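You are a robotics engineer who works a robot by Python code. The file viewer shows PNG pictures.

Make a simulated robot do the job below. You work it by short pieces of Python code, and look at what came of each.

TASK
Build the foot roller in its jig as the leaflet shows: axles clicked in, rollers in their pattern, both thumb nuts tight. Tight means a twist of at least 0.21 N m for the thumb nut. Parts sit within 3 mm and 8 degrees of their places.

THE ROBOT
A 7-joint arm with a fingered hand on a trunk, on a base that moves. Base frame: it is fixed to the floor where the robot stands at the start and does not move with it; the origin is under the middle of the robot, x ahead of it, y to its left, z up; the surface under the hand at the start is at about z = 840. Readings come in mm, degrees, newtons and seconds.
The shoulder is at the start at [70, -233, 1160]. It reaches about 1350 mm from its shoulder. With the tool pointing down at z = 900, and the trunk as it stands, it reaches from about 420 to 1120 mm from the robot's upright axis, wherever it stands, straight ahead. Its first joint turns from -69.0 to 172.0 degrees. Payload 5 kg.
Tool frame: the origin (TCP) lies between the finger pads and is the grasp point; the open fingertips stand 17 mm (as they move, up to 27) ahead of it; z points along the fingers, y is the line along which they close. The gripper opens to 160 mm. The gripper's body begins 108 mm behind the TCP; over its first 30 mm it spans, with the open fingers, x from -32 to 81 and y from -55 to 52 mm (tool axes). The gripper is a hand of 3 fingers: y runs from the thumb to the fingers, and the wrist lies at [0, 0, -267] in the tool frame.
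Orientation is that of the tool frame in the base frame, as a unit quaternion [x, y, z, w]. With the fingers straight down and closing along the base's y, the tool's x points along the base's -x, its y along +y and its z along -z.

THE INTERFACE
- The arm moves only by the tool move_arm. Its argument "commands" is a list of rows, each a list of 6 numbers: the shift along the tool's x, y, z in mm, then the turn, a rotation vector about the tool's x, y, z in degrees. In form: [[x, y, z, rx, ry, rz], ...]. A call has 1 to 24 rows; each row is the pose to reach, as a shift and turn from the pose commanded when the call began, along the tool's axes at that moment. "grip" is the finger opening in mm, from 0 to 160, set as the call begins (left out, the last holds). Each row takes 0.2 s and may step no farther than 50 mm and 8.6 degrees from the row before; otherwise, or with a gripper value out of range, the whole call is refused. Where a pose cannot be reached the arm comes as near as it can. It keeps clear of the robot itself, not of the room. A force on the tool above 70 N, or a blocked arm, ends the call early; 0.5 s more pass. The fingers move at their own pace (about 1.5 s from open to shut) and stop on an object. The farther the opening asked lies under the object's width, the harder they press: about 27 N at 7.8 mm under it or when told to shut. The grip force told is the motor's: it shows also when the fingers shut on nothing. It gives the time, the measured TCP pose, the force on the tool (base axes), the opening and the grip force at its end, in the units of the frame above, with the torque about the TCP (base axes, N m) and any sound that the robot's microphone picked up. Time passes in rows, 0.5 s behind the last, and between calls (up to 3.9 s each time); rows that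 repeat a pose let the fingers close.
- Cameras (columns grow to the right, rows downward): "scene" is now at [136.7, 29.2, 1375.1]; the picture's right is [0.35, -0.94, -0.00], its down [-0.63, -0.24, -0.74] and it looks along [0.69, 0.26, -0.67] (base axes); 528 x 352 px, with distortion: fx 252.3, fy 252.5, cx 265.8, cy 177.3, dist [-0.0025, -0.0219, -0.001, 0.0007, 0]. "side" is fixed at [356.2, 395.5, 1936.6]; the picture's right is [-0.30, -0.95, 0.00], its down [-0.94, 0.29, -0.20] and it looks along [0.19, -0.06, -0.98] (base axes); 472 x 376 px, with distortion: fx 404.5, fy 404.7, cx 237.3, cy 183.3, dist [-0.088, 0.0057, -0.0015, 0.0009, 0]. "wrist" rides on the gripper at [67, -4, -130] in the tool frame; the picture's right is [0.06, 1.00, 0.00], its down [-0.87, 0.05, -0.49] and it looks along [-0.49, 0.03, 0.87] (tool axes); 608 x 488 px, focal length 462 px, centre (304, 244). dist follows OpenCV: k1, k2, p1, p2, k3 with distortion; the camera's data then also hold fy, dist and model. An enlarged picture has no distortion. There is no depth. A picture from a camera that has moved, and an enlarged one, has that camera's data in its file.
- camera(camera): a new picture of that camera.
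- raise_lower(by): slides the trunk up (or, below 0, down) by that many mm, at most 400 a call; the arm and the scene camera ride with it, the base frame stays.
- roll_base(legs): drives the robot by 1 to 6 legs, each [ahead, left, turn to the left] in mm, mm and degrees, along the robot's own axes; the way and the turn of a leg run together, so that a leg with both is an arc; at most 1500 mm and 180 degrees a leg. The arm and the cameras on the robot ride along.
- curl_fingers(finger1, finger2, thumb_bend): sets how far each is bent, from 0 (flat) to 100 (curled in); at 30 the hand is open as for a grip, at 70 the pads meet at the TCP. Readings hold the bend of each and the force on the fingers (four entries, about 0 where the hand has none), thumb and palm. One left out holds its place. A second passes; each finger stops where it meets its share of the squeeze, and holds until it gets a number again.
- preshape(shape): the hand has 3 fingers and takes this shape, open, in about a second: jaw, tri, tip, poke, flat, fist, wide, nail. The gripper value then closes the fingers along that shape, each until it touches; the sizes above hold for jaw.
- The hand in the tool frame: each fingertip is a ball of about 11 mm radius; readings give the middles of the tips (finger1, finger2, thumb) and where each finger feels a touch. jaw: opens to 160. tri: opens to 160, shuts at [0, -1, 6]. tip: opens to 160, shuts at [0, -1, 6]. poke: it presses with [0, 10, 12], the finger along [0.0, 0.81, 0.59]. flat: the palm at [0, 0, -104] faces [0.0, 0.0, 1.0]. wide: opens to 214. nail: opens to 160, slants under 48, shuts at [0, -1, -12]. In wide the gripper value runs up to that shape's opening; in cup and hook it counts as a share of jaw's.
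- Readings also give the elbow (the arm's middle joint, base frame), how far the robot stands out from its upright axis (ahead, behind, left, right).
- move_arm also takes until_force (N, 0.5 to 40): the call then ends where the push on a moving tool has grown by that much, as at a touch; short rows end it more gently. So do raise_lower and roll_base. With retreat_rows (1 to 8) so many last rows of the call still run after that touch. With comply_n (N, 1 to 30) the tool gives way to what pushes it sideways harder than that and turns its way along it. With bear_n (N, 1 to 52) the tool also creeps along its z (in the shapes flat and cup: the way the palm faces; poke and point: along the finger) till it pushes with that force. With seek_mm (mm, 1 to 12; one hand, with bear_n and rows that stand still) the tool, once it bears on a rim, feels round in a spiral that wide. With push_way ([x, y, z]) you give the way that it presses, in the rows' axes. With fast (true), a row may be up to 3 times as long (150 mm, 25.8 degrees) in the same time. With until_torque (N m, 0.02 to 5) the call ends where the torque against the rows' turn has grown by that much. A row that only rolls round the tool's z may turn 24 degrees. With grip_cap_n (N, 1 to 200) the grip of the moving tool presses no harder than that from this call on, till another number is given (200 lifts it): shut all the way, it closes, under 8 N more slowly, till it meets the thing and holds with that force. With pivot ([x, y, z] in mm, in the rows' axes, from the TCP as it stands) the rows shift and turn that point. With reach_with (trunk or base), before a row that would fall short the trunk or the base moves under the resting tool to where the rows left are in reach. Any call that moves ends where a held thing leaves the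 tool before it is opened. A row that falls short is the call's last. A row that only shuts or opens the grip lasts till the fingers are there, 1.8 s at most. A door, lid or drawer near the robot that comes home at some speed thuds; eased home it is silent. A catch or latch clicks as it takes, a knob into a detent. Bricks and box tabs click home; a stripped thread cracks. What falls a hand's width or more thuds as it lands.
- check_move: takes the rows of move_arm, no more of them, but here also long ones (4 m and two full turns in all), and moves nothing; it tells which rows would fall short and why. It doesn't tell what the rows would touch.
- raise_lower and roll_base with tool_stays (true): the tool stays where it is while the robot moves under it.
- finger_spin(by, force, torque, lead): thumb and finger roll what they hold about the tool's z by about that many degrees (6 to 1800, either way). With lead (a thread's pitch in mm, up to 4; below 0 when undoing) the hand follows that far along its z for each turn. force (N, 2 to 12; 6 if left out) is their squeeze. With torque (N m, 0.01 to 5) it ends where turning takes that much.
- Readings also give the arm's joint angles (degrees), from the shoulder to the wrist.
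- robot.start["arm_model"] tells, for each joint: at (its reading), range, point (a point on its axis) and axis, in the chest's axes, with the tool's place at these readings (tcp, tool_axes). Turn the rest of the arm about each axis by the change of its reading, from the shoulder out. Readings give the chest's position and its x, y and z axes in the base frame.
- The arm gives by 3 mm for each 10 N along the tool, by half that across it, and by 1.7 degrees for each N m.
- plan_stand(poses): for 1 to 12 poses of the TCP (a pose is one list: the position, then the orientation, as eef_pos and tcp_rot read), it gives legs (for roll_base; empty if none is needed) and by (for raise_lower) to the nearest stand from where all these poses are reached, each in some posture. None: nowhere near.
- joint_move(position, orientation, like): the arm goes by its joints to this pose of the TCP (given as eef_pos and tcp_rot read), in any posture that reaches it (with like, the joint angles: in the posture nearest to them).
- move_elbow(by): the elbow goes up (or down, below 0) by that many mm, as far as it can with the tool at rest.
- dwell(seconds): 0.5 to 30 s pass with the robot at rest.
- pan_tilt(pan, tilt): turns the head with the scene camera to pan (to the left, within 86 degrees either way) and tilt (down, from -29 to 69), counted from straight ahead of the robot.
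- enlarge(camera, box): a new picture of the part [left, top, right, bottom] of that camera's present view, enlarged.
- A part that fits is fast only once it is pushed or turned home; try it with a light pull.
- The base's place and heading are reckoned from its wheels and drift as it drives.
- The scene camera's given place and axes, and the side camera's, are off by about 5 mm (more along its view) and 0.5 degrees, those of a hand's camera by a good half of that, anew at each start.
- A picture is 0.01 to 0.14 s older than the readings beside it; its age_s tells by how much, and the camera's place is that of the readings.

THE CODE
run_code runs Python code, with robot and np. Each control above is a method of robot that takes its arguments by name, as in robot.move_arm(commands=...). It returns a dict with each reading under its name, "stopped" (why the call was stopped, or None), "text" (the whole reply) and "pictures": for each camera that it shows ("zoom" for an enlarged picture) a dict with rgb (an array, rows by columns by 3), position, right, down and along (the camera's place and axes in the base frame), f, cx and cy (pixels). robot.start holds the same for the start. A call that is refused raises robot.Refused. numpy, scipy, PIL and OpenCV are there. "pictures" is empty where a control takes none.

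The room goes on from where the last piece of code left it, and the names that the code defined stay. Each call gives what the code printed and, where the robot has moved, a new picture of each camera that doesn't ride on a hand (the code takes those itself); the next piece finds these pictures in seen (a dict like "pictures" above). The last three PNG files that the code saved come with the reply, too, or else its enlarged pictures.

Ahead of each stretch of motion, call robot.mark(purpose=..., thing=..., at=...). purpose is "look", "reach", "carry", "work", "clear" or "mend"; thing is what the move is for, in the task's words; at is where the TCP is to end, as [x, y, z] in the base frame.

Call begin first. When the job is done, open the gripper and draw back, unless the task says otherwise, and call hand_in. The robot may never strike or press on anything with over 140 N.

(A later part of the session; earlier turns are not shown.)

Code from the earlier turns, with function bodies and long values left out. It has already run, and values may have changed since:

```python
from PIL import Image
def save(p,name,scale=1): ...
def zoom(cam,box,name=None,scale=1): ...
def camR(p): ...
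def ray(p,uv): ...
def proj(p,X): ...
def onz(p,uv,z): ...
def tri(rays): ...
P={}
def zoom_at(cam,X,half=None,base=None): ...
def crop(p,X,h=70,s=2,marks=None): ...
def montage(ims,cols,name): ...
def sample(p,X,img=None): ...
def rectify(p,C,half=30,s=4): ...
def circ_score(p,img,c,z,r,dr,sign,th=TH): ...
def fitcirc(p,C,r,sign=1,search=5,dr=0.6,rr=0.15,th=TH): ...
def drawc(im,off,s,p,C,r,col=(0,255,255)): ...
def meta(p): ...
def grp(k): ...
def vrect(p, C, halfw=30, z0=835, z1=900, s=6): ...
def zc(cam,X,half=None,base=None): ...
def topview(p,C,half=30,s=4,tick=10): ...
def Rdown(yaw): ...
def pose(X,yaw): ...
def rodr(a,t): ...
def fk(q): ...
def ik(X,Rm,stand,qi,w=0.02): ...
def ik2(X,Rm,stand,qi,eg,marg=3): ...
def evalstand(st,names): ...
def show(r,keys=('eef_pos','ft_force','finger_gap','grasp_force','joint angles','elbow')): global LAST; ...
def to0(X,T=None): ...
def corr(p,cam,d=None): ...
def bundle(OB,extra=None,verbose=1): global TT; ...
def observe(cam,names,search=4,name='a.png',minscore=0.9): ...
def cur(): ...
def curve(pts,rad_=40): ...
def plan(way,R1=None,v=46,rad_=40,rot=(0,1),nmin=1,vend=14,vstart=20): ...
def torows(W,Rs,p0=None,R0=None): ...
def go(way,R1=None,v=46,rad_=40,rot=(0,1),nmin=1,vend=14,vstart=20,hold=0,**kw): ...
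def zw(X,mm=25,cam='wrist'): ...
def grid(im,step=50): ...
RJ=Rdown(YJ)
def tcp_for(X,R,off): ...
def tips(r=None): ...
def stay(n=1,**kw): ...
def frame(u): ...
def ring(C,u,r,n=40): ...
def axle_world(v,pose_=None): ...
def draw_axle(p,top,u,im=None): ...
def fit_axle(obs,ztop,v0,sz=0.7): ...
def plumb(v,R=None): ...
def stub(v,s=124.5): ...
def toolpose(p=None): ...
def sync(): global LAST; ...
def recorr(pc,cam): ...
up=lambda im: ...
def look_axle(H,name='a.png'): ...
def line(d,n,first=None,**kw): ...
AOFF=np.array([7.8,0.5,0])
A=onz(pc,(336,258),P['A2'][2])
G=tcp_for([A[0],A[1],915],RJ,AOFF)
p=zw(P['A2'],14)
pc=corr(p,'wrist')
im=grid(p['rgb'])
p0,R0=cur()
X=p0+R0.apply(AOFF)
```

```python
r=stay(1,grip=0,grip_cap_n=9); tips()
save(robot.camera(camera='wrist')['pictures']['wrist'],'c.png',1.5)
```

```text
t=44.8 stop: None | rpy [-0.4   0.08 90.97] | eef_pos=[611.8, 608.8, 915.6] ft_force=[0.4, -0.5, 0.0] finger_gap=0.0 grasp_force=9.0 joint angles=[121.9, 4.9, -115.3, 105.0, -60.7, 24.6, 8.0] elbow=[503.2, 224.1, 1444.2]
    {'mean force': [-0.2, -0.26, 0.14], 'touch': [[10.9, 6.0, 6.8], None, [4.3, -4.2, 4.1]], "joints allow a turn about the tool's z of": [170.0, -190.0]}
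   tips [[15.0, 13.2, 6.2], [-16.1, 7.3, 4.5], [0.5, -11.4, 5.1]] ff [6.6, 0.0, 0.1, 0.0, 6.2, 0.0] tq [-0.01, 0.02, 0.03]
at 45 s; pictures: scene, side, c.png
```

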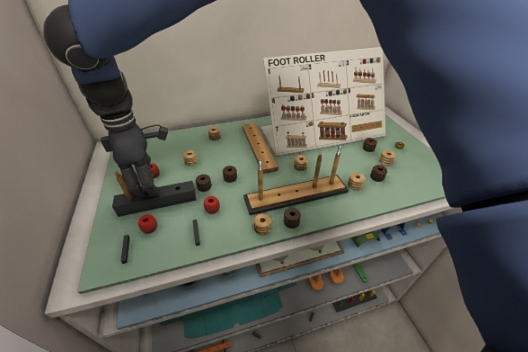

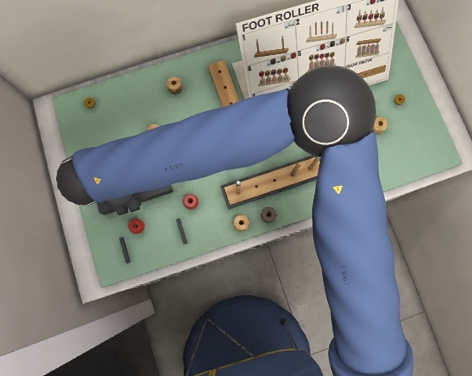

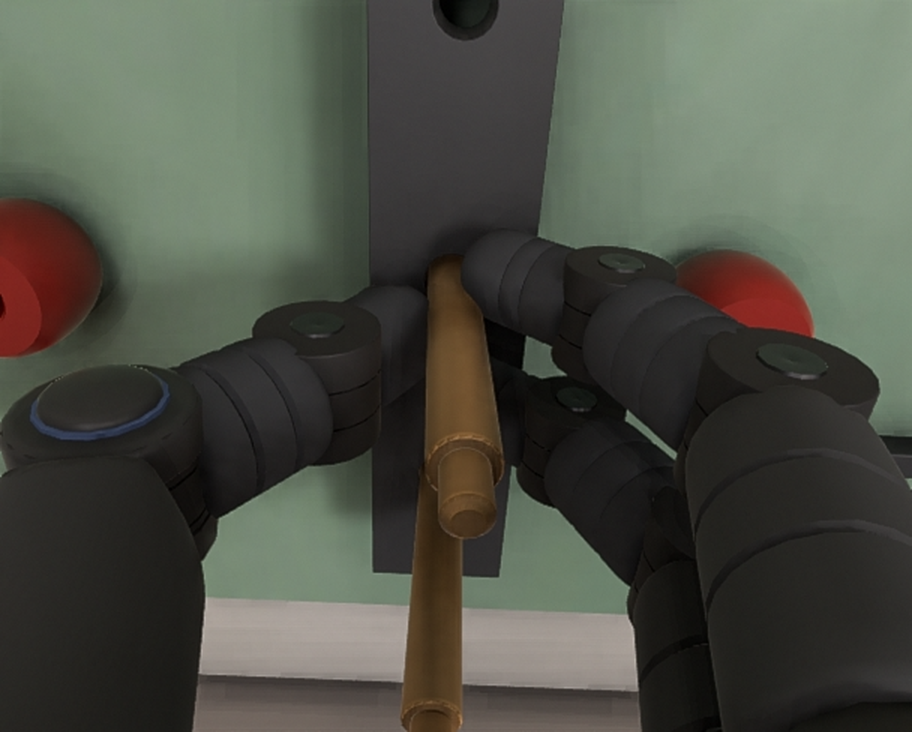

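```python
for k in('P0','H1','H2','H3','P4'): P[k]=P[k]+[-.6,0,0]
v=np.array([7.,4.5,-63,0,-0.02])
def carry_axle(H):
    G=tcp_for(P[H]+[0,0,22],RJ,stub(v))
    robot.mark(purpose='carry',thing='axle',at=G.tolist()); sync()
    p0,R0=cur()
    r=go([p0+[0,0,60]],v=22,vstart=10,vend=20)
    if r['stopped']: return
    r=go([[600,p0[1]-70,1080],[G[0]+5,G[1]+70,1090],[G[0],G[1],1080],G],RJ,rad_=[70,40,40],vend=10,grip=0,grip_cap_n=22); tips(); print(sync())
carry_axle('H2')
wt_,wb_,sb_=look_axle('H2')
```

```text
t=46.1 stop: None | rpy [-0.4   0.08 90.97] | eef_pos=[611.8, 609.1, 977.2] ft_force=[-0.6, 0.4, 0.0] finger_gap=0.0 grasp_force=9.2 joint angles=[125.9, 5.7, -113.2, 104.1, -62.8, 29.4, 6.8] elbow=[482.2, 213.8, 1480.2]
    {'touch': [[10.9, 6.9, 6.3], None, [4.4, -2.5, 5.1]], "joints allow a turn about the tool's z of": [170.0, -190.0]}
t=49.6 stop: None | rpy [ 0.16  0.16 91.46] | eef_pos=[543.5, 236.0, 950.8] ft_force=[-0.3, 0.4, 0.1] finger_gap=0.0 grasp_force=22.3 joint angles=[134.3, 42.4, -126.6, 128.6, -67.5, 21.9, -11.7] elbow=[344.1, -119.3, 1448.6]
    {'touch': [[10.4, 6.5, 6.0], None, [2.6, -2.8, 5.3]], "joints allow a turn about the tool's z of": [180.0, -160.0]}
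   tips [[15.0, 13.2, 6.2], [-15.8, 1.4, 3.0], [0.1, -10.5, 3.4]] ff [16.4, 0.0, 0.0, 0.0, 19.4, 0.1] tq [0.0, 0.0, 0.01]
[-0.42  0.91  0.  ]
stub-hole [-0.23  0.73 20.55] [ 0.02 -0.   -1.  ]
at 50 s; pictures: scene, side, a.png
```

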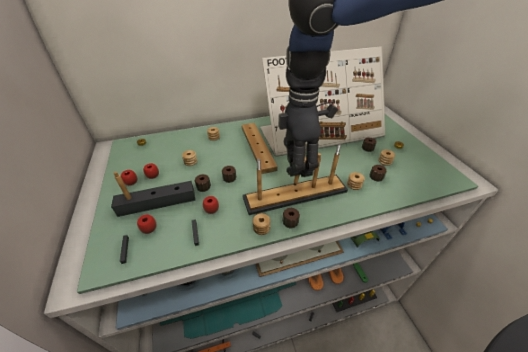

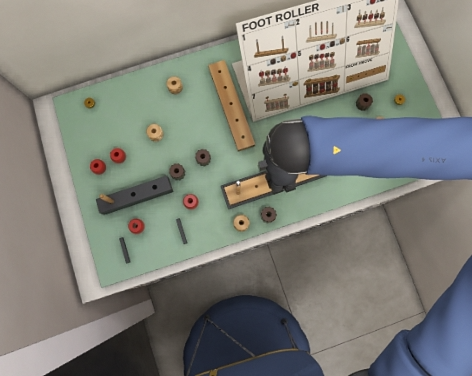

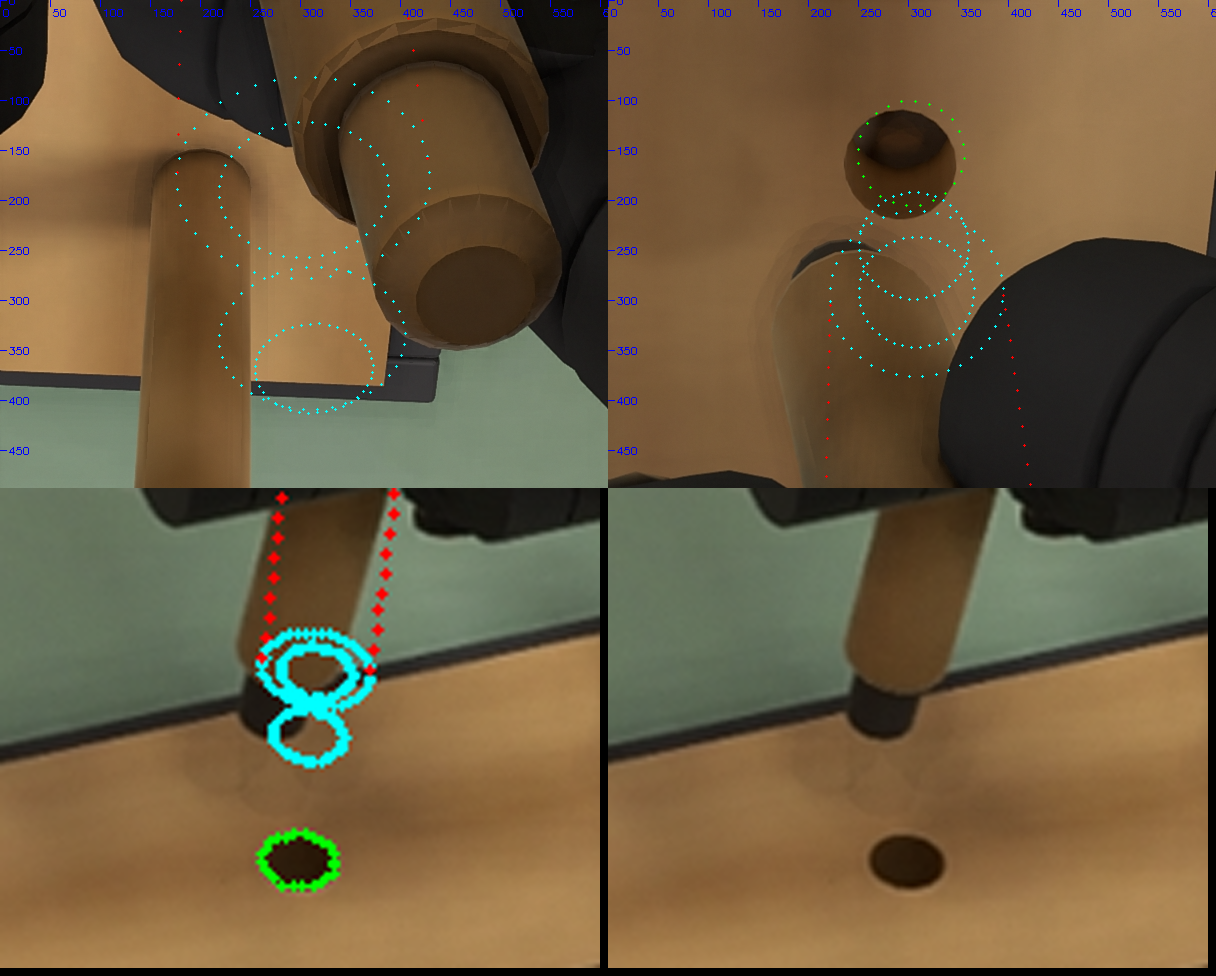

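```python
def align_axle(H,top_uv,sh_uv,hole_uv,h=3.2):
    global v
    v=fit_axle([(wt_,top_uv,0,.2,(1,1)),(wb_,sh_uv,114,.2,(1,1))],-63.2,v,sz=1)
    top,u=axle_world(v); Hh=onz(wb_,hole_uv,P[H][2]); print(v,np.degrees(v[3:]),'stub-hole',top+u*124.5-Hh,Hh-P[H])
    Rp=plumb(v); G=tcp_for(Hh+[0,0,h],Rp,stub(v)); print(G-cur()[0]); return G,Rp
G,Rp=align_axle('H2',(475,293),(252,338),(292,164))
robot.mark(purpose='carry',thing='axle',at=G.tolist())
r=go([G],Rp,v=6,nmin=4,hold=1); print(sync())
wt_,wb_,sb_=look_axle('H2')
```

```text
res [0. 0. 0. 0. 0.]
[ 11.72  10.82 -63.2   -0.07  -0.11] [-3.88 -6.27] stub-hole [ 3.57  3.62 21.72] [0.81 0.88 0.  ]
[  2.63   0.48 -18.95]
t=50.7 stop: None | rpy [ 5.97  3.57 91.48] | eef_pos=[547.3, 237.0, 931.9] ft_force=[-0.2, 0.1, 0.0] finger_gap=0.0 grasp_force=22.1 joint angles=[131.5, 38.2, -127.6, 124.8, -69.6, 25.4, -13.2] elbow=[373.4, -86.3, 1448.2]
    {'touch': [[11.4, 7.7, 6.3], None, [3.3, -2.8, 5.5]], "joints allow a turn about the tool's z of": [180.0, -160.0]}
[-0.83 -1.13 -0.58]
stub-hole [ 1.8  -0.41  2.62] [ 0.  0. -1.]
at 51 s; pictures: scene, side, a.png
```

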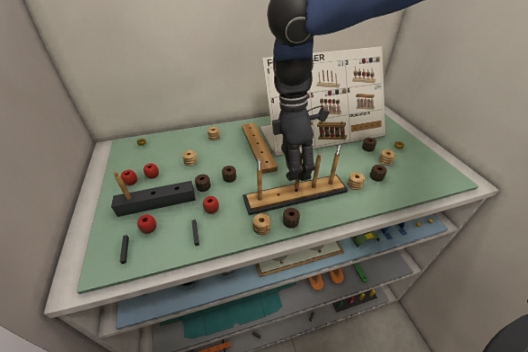

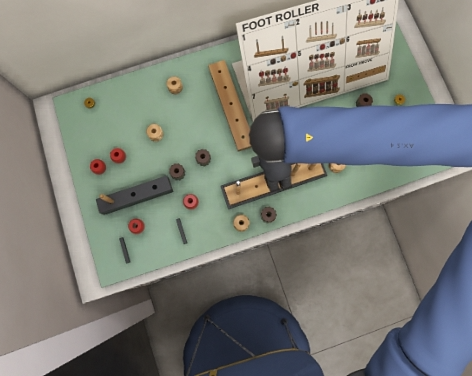

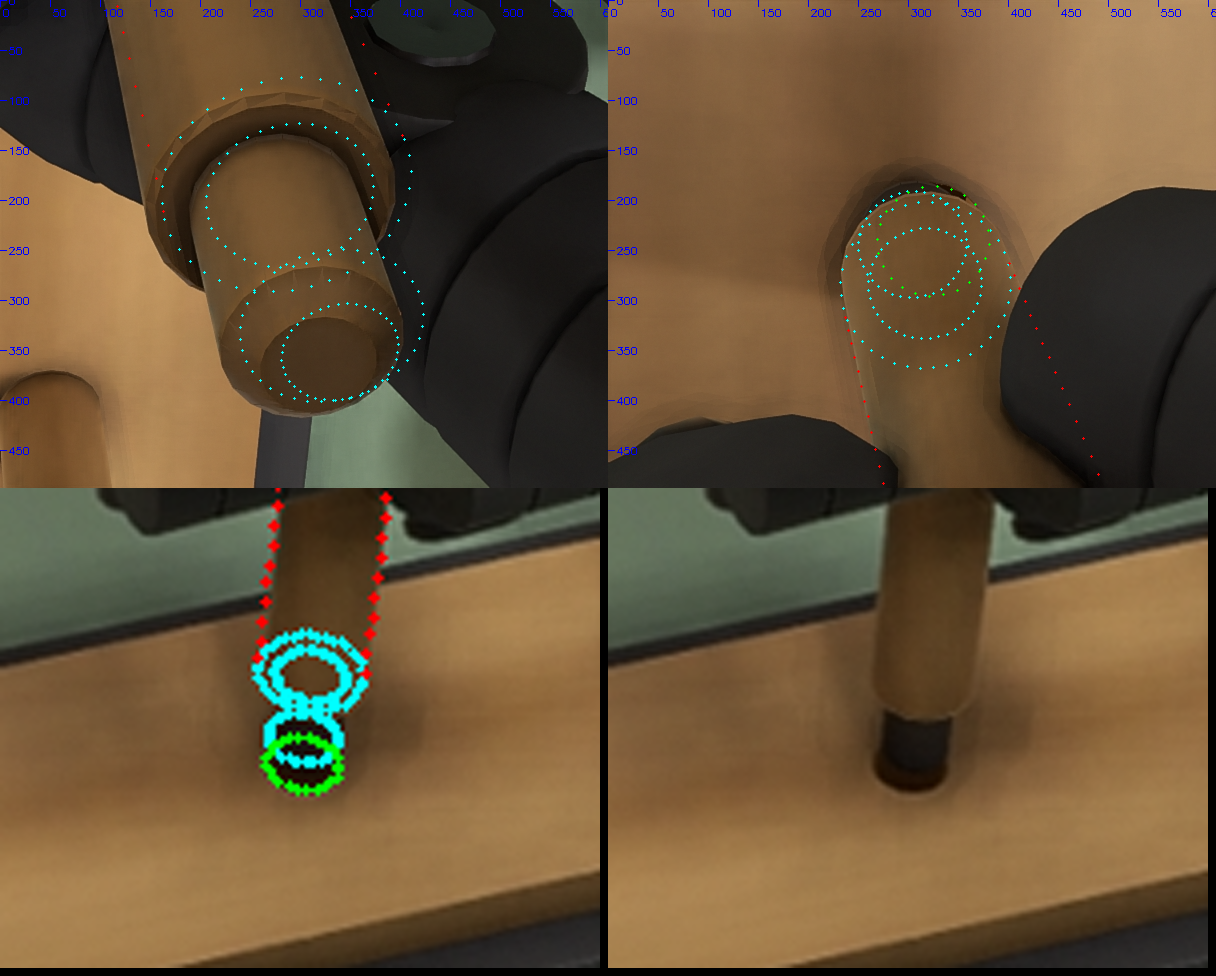

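```python
robot.mark(purpose='work',thing='axle',at=(cur()[0]+[-.5,.3,-13]).tolist())
z0=cur()[0][2]
r=line([0,0,-13],6,first=[-.5,.3,0],until_force=5); print(sync(),cur()[0][2]-z0)
if not r['stopped']:
    r=line([0,0,-11],8,until_force=18); print(sync(),cur()[0][2]-z0); tips()
wt_,wb_,sb_=look_axle('H2')
```

```text
t=52.3 stop: None | rpy [ 5.97  3.73 91.58] | eef_pos=[546.9, 237.7, 920.3] ft_force=[0.2, 0.3, 3.8] finger_gap=0.0 grasp_force=21.8 joint angles=[130.7, 37.7, -128.4, 124.9, -68.7, 24.3, -12.8] elbow=[379.0, -86.2, 1444.5]
    {'touch': [[10.6, 7.5, 6.2], None, [3.1, -2.9, 5.2]], "joints allow a turn about the tool's z of": [180.0, -160.0]}
[-0.15 -0.9  -0.49] -11.502122851951185
t=54.2 stop: None | rpy [ 5.89  3.98 91.5 ] | eef_pos=[548.5, 237.2, 914.2] ft_force=[1.2, 0.0, 17.8] finger_gap=0.0 grasp_force=22.2 joint angles=[130.1, 37.6, -128.5, 124.6, -68.7, 23.7, -12.8] elbow=[383.1, -80.3, 1438.4]
    {'touch': [[11.0, 8.9, 7.4], None, [2.4, -1.3, 3.5]], "joints allow a turn about the tool's z of": [180.0, -160.0], 'heard': 'snap'}
[-1.19 -0.69  0.44] -16.677867184571824
   tips [[14.9, 14.1, 7.2], [-14.6, 2.9, 2.7], [-0.5, -8.0, 3.5]] ff [19.0, 0.0, 0.0, 0.1, 25.5, 0.0] tq [-0.14, 0.1, -0.01]
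stub-hole [  2.72  -0.03 -14.03] [ 0.01 -0.   -1.  ]
at 54 s; pictures: scene, side, a.png
```

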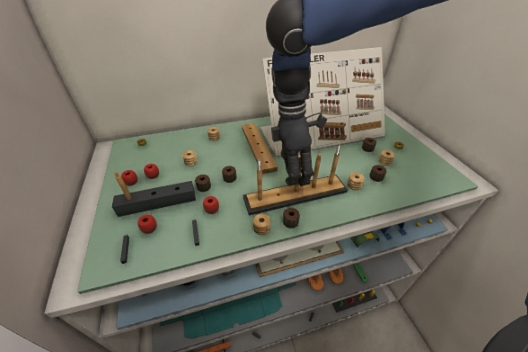

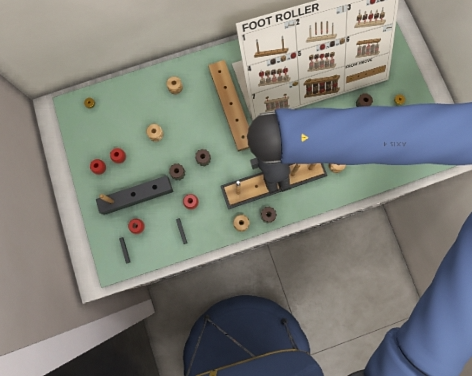

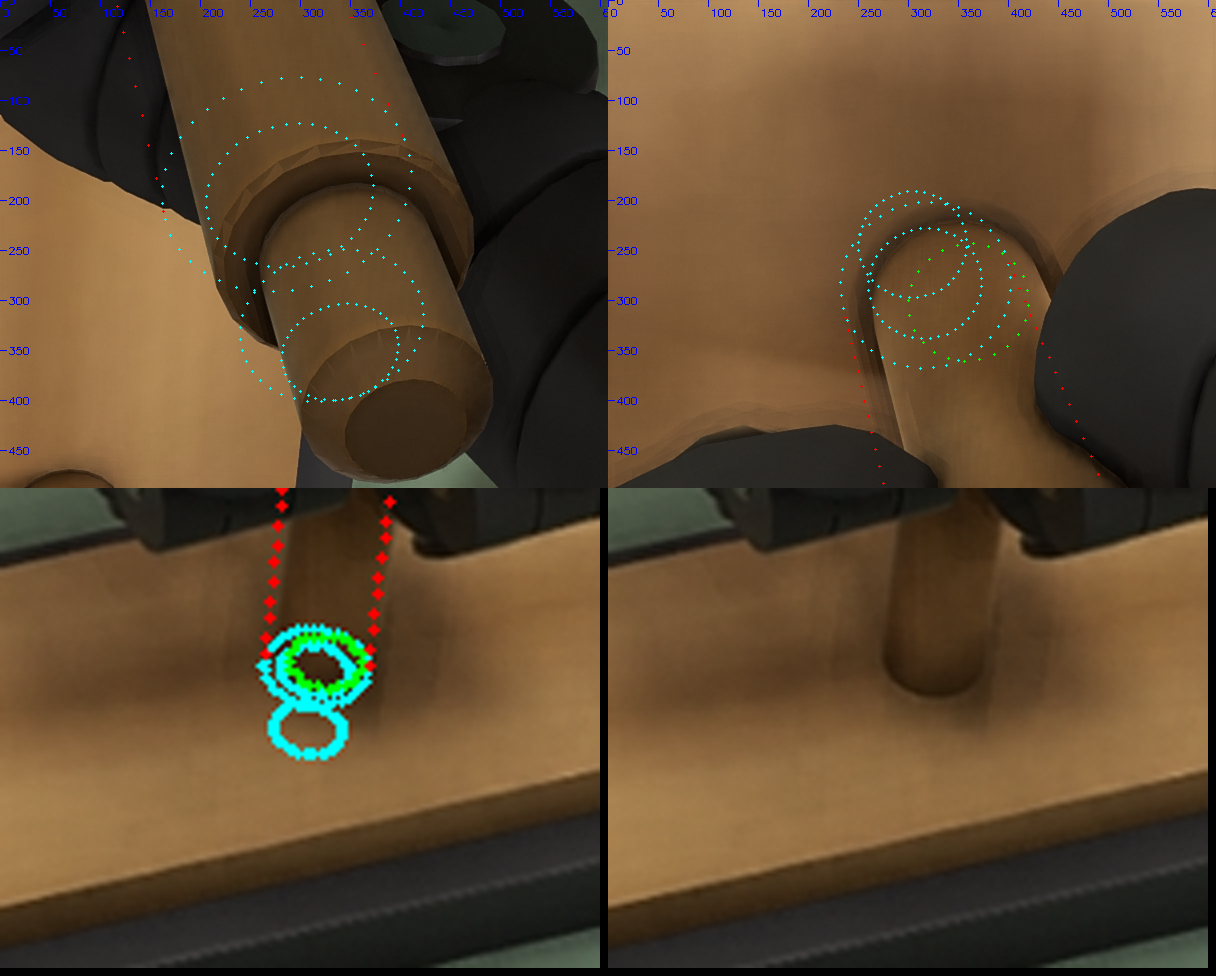

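```python
p0,R0=cur()
r=show(robot.move_arm(commands=torows([p0+[0,0,z] for z in(3,6,8.5,8.5,8.5)],[R0]*5))); print(sync(),cur()[0]); tips()
_=observe('scene',['H1','D1'],search=3,name='b.png')
```

```text
t=55.3 stop: None | rpy [ 6.06  3.81 91.58] | eef_pos=[546.8, 237.3, 917.3] ft_force=[2.9, 3.1, 2.0] finger_gap=0.0 grasp_force=21.9 joint angles=[130.3, 37.9, -128.3, 124.9, -68.8, 23.9, -12.8] elbow=[378.5, -87.0, 1440.7]
    {'mean force': [2.05, 2.17, 1.81], 'touch': [[11.3, 7.2, 7.0], None, [2.4, -1.3, 5.6]], "joints allow a turn about the tool's z of": [180.0, -160.0]}
[-0.24 -0.39 -0.72] [546.56 236.91 916.58]
   tips [[14.8, 14.8, 7.9], [-14.6, 2.9, 2.7], [0.1, -8.6, 4.1]] ff [15.3, 0.0, 0.0, 0.0, 22.9, 0.0] tq [0.0, 0.0, 0.01]
at 55 s; pictures: scene, side, b.png
```

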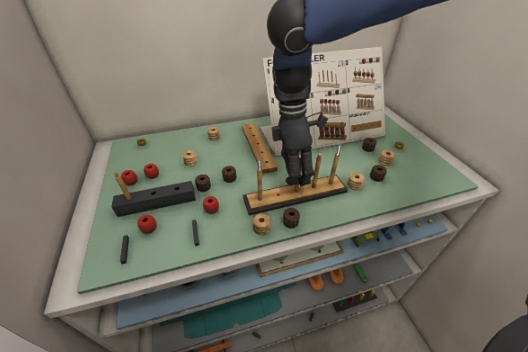

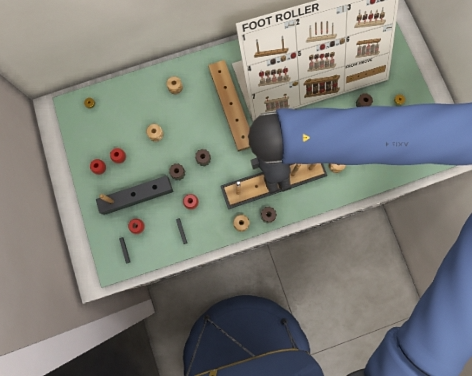

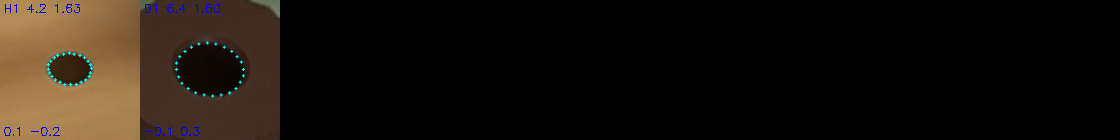

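```python
p0,R0=cur()
r=show(robot.move_arm(commands=torows([p0+[.7,.7,z] for z in(2,3,3,3)],[R0]*4))); print(sync(),cur()[0]); tips()
_=observe('scene',['H1','D1'],search=3,name='b.png')
```

```text
t=56.2 stop: None | rpy [ 6.05  3.5  91.4 ] | eef_pos=[547.2, 238.0, 916.6] ft_force=[0.5, 0.2, -2.3] finger_gap=0.0 grasp_force=22.3 joint angles=[130.4, 37.9, -128.2, 124.9, -68.8, 24.0, -12.8] elbow=[378.5, -87.0, 1440.7]
    {'mean force': [-0.02, -0.11, -2.25], 'touch': [[10.9, 9.2, 6.5], None, [2.5, -1.2, 4.2]], "joints allow a turn about the tool's z of": [180.0, -160.0]}
[-1.01 -1.32  0.48] [546.19 236.68 917.08]
   tips [[14.8, 14.8, 7.9], [-15.3, 1.3, 1.6], [0.1, -8.6, 4.1]] ff [15.9, 0.0, 0.0, 0.0, 20.9, 0.0] tq [0.0, -0.03, 0.0]
at 56 s; pictures: scene, side, b.png
```

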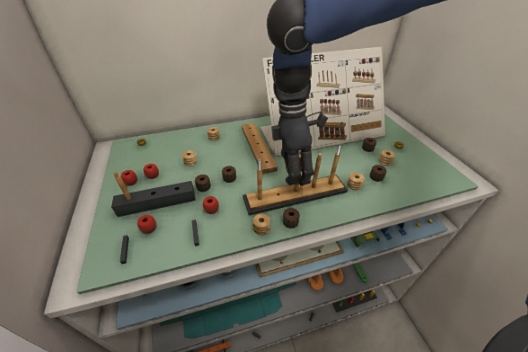

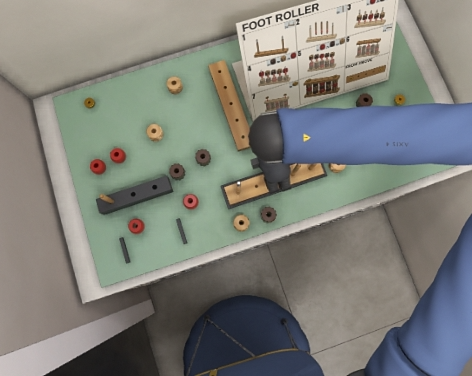

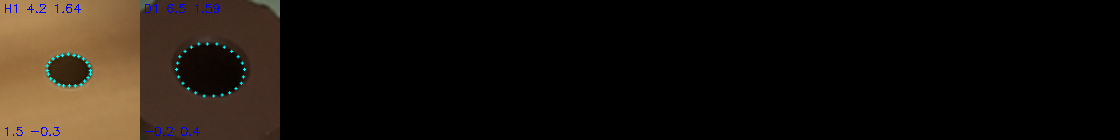

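```python
robot.mark(purpose='clear',thing='axle',at=(cur()[0]+[0,0,135]).tolist())
r=line([0,0,-1.5],3,grip=28); sync(); tips()
p0,R0=cur()
G=tcp_for([P['A3'][0],P['A3'][1],915],RJ,AOFF)
robot.mark(purpose='reach',thing='axle',at=G.tolist())
r=go([p0+[0,0,138],[G[0],G[1]-40,1055],[G[0],G[1],1030],G+[0,0,25]],RJ,rad_=[45,50,20],rot=(.15,.7),vend=12); print(sync())
p=zw(P['A3'],14); pc=corr(p,'wrist'); im=grid(p['rgb']); drawc(im,(0,0),1,pc,P['A3'],2.5); drawc(im,(0,0),1,pc,P['A3']-[0,0,12],6,(255,0,0)); Image.fromarray(im).save('a.png')
_=observe('scene',['H1','L4','D1','L1'],search=2,name='b.png')
save(zoom('scene',[235,135,365,225]),'c.png',2)
```

```text
t=57.8 stop: None | rpy [ 5.89  3.66 91.41] | eef_pos=[546.5, 238.3, 917.0] ft_force=[-0.1, -0.7, 0.9] finger_gap=27.7 grasp_force=0.2 joint angles=[130.3, 37.9, -128.1, 124.9, -68.8, 24.0, -12.7] elbow=[378.5, -87.0, 1440.7]
    {"joints allow a turn about the tool's z of": [180.0, -160.0]}
   tips [[15.1, 24.5, 6.9], [-14.5, 24.3, 6.4], [0.5, -25.8, 4.5]] ff [0.1, 0.0, 0.0, 0.0, 0.0, 0.1] tq [0.03, 0.01, 0.01]
t=61.8 stop: None | rpy [ 0.08 -0.08 91.46] | eef_pos=[615.4, 669.3, 941.2] ft_force=[-0.6, 0.0, -0.1] finger_gap=27.4 grasp_force=0.1 joint angles=[122.5, -0.1, -112.8, 98.9, -62.3, 28.5, 7.7] elbow=[498.2, 274.2, 1448.3]
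    {"joints allow a turn about the tool's z of": [170.0, -190.0]}
[-0.33 -0.6   1.28]
at 62 s; pictures: scene, side, a.png, b.png, c.png
```

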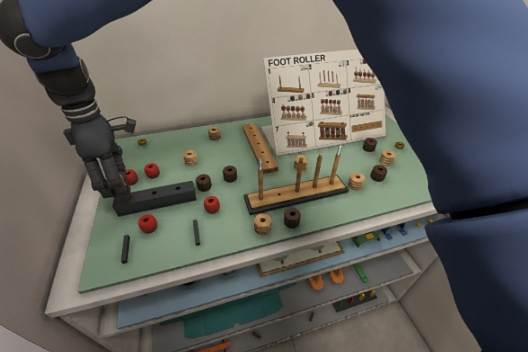

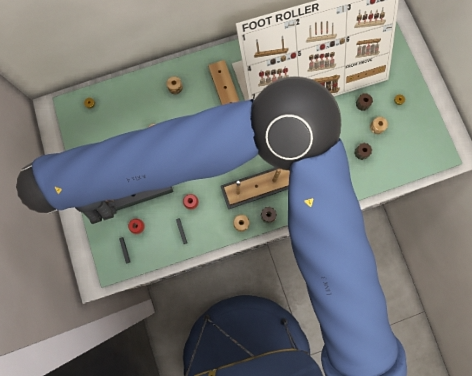

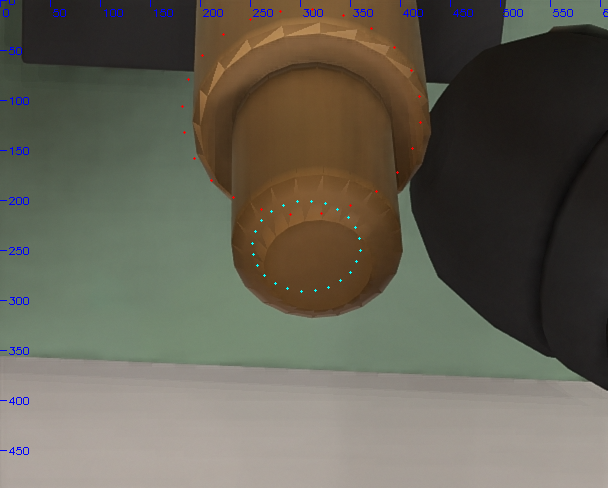

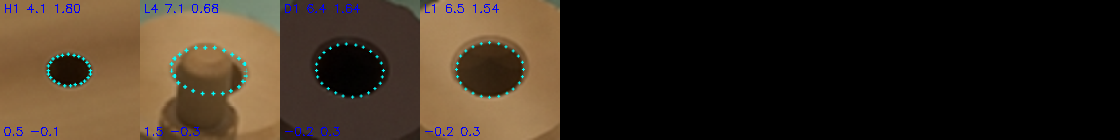

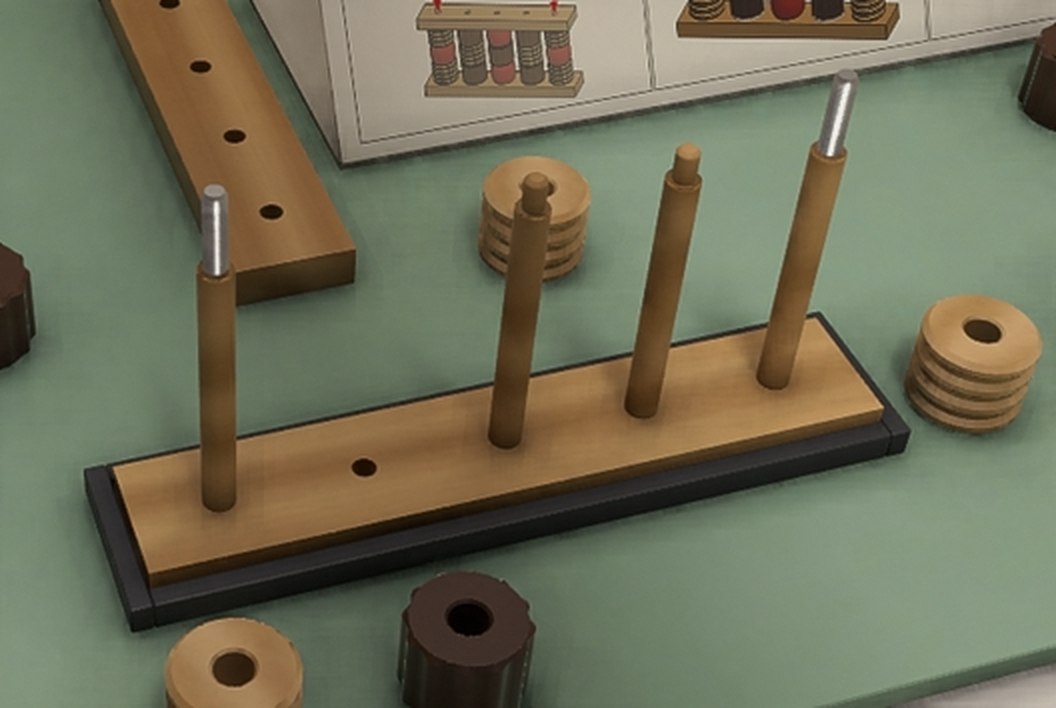

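```python
for k in('P0','H1','H2','H3','P4'): P[k]=P[k]+[.6,-.3,0]
A=onz(pc,(317,265),P['A3'][2]); G=tcp_for([A[0],A[1],915],RJ,AOFF); print(A,G,cur()[0])
r=go([G],RJ,v=12,vend=6,grip=17); print(sync())
p=zw(P['A3'],14); pc=corr(p,'wrist'); im=grid(p['rgb']); p0,R0=cur(); X=p0+R0.apply(AOFF); X[2]=P['A2'][2]; drawc(im,(0,0),1,pc,X,2.5); Image.fromarray(im).save('a.png')
```

```text
[610.06 662.03 978.49] [610.37 669.84 915.  ] [615.07 668.7  942.48]
t=62.9 stop: None | rpy [ 0.24 -0.08 91.46] | eef_pos=[609.7, 671.1, 913.9] ft_force=[-0.4, -0.7, -0.3] finger_gap=17.5 grasp_force=0.1 joint angles=[120.9, -0.7, -113.9, 99.8, -60.9, 26.4, 9.0] elbow=[507.8, 274.4, 1435.8]
    {"joints allow a turn about the tool's z of": [170.0, -190.0]}
[-0.13 -0.84 -0.18]
at 63 s; pictures: scene, side, a.png
```

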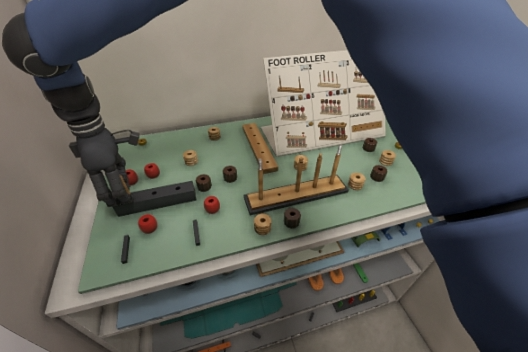

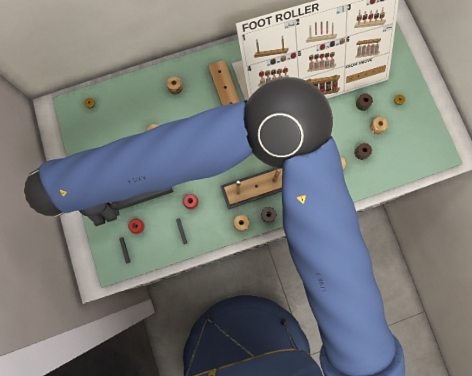

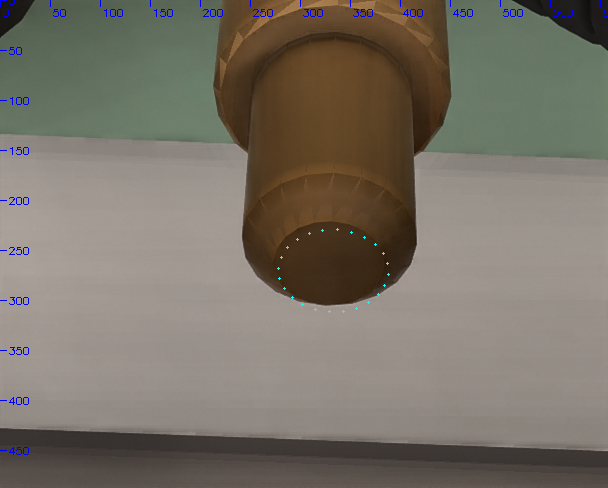

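```python
r=stay(1,grip=0,grip_cap_n=9); tips()
v=np.array([11.5,10.6,-63.5,-0.068,-0.105])
def carry_axle(H):
    Rp=plumb(v); G=tcp_for(P[H]+[0,0,22],Rp,stub(v))
    robot.mark(purpose='carry',thing='axle',at=G.tolist()); sync()
    p0,R0=cur()
    r=go([p0+[0,0,60]],v=22,vstart=10,vend=20)
    if r['stopped']: return
    r=go([[595,p0[1]-90,1085],[G[0]+5,G[1]+70,1095],[G[0],G[1],1085],G],Rp,rad_=[70,40,40],rot=(0,.7),vend=10,grip=0,grip_cap_n=22); tips(); print(sync())
if r['touch'][0] and r['touch'][2]:
    carry_axle('H1')
    wt_,wb_,sb_=look_axle('H1')
```

```text
t=64.0 stop: None | rpy [ 0.24 -0.08 91.46] | eef_pos=[609.7, 671.2, 914.0] ft_force=[-0.5, -0.2, 0.1] finger_gap=3.5 grasp_force=9.6 joint angles=[120.9, -0.7, -113.9, 99.8, -60.9, 26.4, 9.0] elbow=[507.8, 274.4, 1435.8]
    {'mean force': [-0.16, -0.12, 0.29], 'touch': [[11.3, 6.3, 6.8], None, [4.2, -4.1, 5.2]], "joints allow a turn about the tool's z of": [170.0, -190.0]}
   tips [[15.2, 13.1, 6.5], [-15.1, 9.0, 5.6], [-1.1, -13.8, 4.2]] ff [2.8, 0.0, 0.0, 0.0, 2.7, 0.0] tq [0.01, -0.05, 0.03]
t=65.4 stop: None | rpy [ 0.24 -0.08 91.46] | eef_pos=[609.9, 671.5, 971.2] ft_force=[-0.4, -0.5, 0.2] finger_gap=1.3 grasp_force=9.3 joint angles=[124.4, 0.1, -111.5, 98.8, -63.4, 30.7, 7.7] elbow=[488.7, 272.3, 1466.0]
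    {'touch': [[11.2, 6.7, 6.6], None, [5.0, -3.2, 5.2]], "joints allow a turn about the tool's z of": [170.0, -190.0]}
t=68.7 stop: None | rpy [ 5.64  4.08 91.17] | eef_pos=[542.2, 287.9, 953.6] ft_force=[0.9, -0.1, 0.2] finger_gap=1.2 grasp_force=22.3 joint angles=[133.4, 32.7, -126.3, 124.9, -66.8, 28.5, -7.2] elbow=[387.9, -40.9, 1476.8]
    {'touch': [[10.9, 7.2, 5.5], None, [3.6, -3.0, 4.6]], "joints allow a turn about the tool's z of": [180.0, -160.0]}
   tips [[15.2, 13.3, 7.6], [-15.6, 0.6, 1.7], [0.2, -10.2, 3.5]] ff [15.4, 0.0, 0.1, 0.1, 18.1, 0.0] tq [0.01, 0.04, 0.01]
[-2.12 -0.88  0.16]
stub-hole [-3.92 -1.09 25.36] [ 0. -0. -1.]
at 69 s; pictures: scene, side, a.png
```

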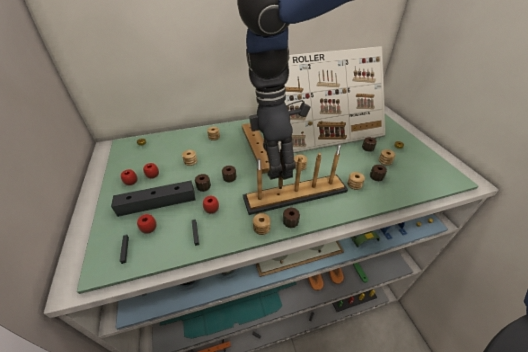

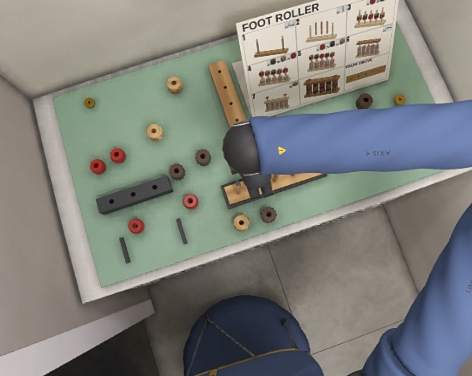

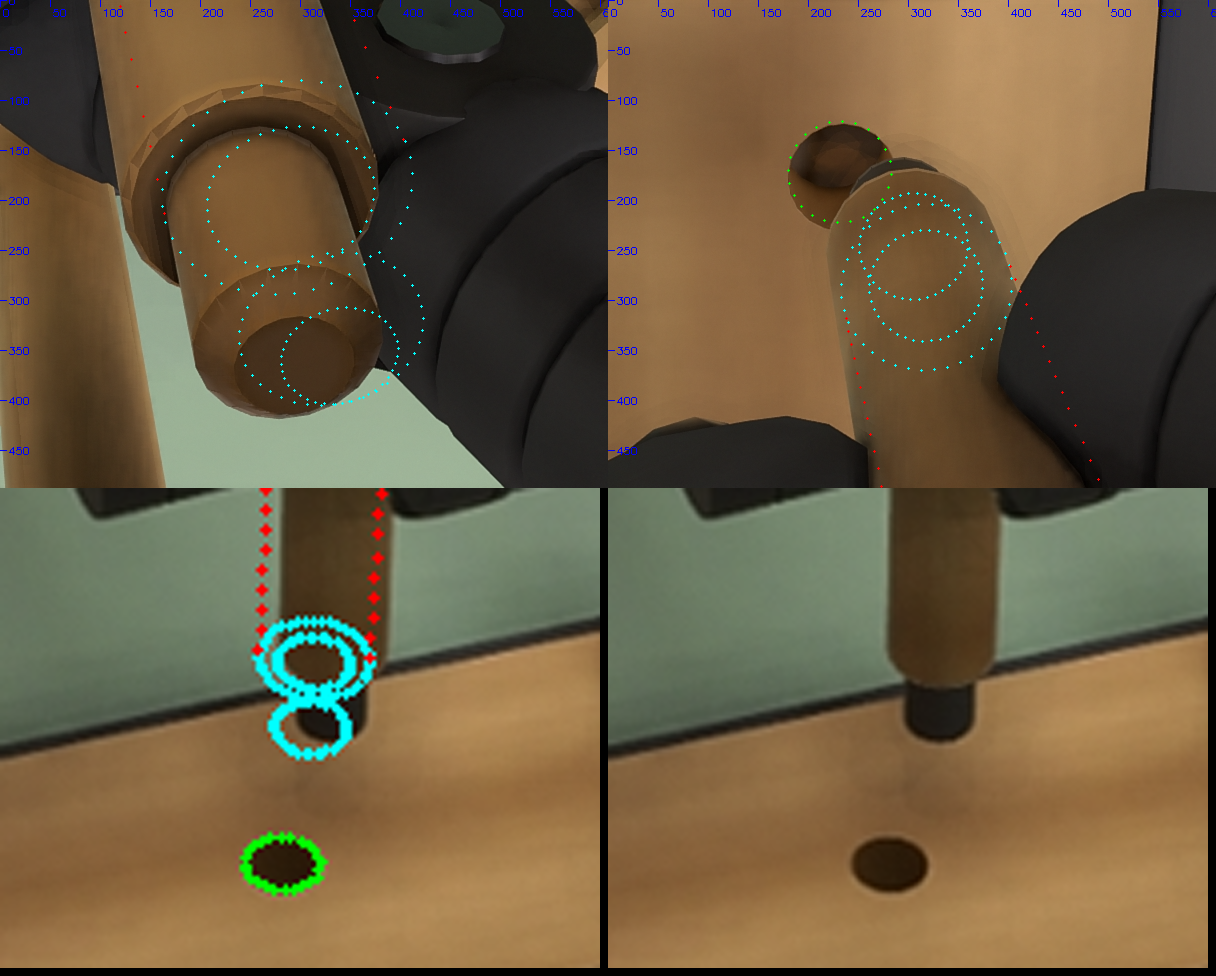

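```python
G,Rp=align_axle('H1',(294,365),(305,256),(233,177))
robot.mark(purpose='carry',thing='axle',at=G.tolist())
r=go([G],Rp,v=7,nmin=4,hold=1); print(sync())
wt_,wb_,sb_=look_axle('H1')
```

```text
res [ 0.  0.  0.  0. -0.]
[ 10.66   8.77 -63.2   -0.04  -0.1 ] [-2.39 -5.62] stub-hole [-2.81 -3.86 24.86] [-0.11  0.36  0.  ]
[  2.64   2.15 -21.41]
t=70.1 stop: None | rpy [ 5.53  2.38 91.17] | eef_pos=[544.2, 290.8, 931.7] ft_force=[-0.3, 0.0, 0.3] finger_gap=0.6 grasp_force=22.2 joint angles=[131.3, 33.7, -126.4, 125.1, -65.4, 26.2, -7.1] elbow=[392.0, -47.2, 1463.2]
    {'touch': [[11.1, 6.6, 5.6], None, [2.7, -2.7, 5.5]], "joints allow a turn about the tool's z of": [180.0, -160.0]}
[-1.1  -2.16  0.31]
stub-hole [ 0.29 -0.24  2.86] [ 0. -0. -1.]
at 70 s; pictures: scene, side, a.png
```

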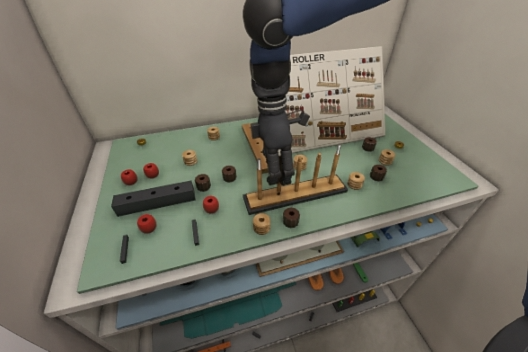

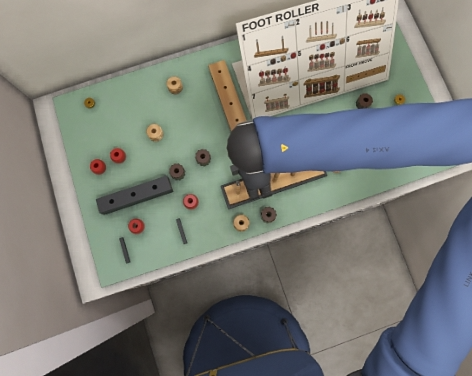

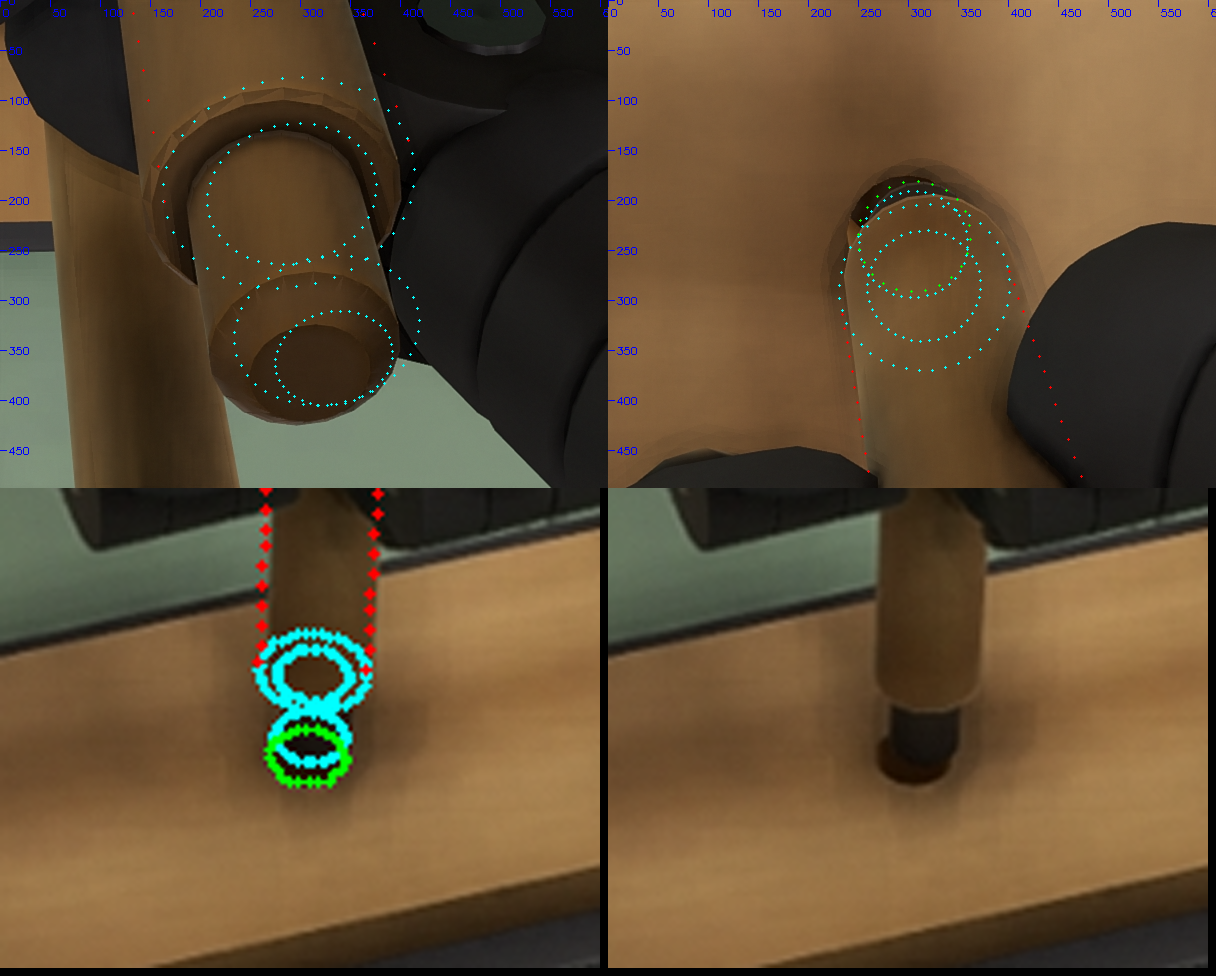

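```python
robot.mark(purpose='work',thing='axle',at=(cur()[0]+[1,.7,-13]).tolist())
z0=cur()[0][2]
r=line([0,0,-13],6,first=[1.1,.8,0],until_force=6); print(sync(),cur()[0][2]-z0)
if not r['stopped'] and cur()[0][2]-z0<-9:
    r=line([0,0,-11],8,until_force=18); print(sync(),cur()[0][2]-z0); tips()
wt_,wb_,sb_=look_axle('H1')
```

```text
t=71.8 stop: None | rpy [ 5.53  2.38 91.17] | eef_pos=[545.2, 290.5, 919.9] ft_force=[-0.8, 0.5, -0.9] finger_gap=0.6 grasp_force=22.2 joint angles=[130.1, 33.6, -126.6, 125.0, -65.1, 25.0, -7.1] elbow=[401.7, -46.9, 1455.2]
    {'touch': [[10.5, 7.2, 6.3], None, [2.4, -3.3, 5.0]], "joints allow a turn about the tool's z of": [180.0, -160.0]}
[-0.16 -0.78  0.13] -11.984889400147495
t=74.0 stop: stopped in row 8: the force on the tool changed by as much as was asked; the commanded pose now lies on the row's line, as far along as the tool got | rpy [ 5.62  2.45 91.26] | eef_pos=[545.6, 289.9, 917.3] ft_force=[-0.3, 0.8, 3.4] finger_gap=1.4 grasp_force=22.3 joint angles=[129.7, 33.6, -126.4, 124.9, -65.2, 24.7, -7.1] elbow=[402.5, -50.7, 1452.2]
    {'touch': [[11.4, 8.3, 5.7], None, [1.6, -1.6, 4.4]], "joints allow a turn about the tool's z of": [180.0, -160.0], 'heard': 'snap', 'stopped in row 8': "the force on the tool changed by as much as was asked; the commanded pose now lies on the row's line, as far along as the tool got"}
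[-0.76  0.11 -0.48] -15.190703460855616
   tips [[14.8, 14.5, 7.3], [-15.6, 0.6, 1.7], [0.4, -9.7, 3.4]] ff [15.7, 0.1, 0.1, 0.1, 19.5, 0.1] tq [-0.08, 0.03, 0.01]
stub-hole [  1.98   1.12 -12.32] [-0. -0. -1.]
at 74 s; pictures: scene, side, a.png
```

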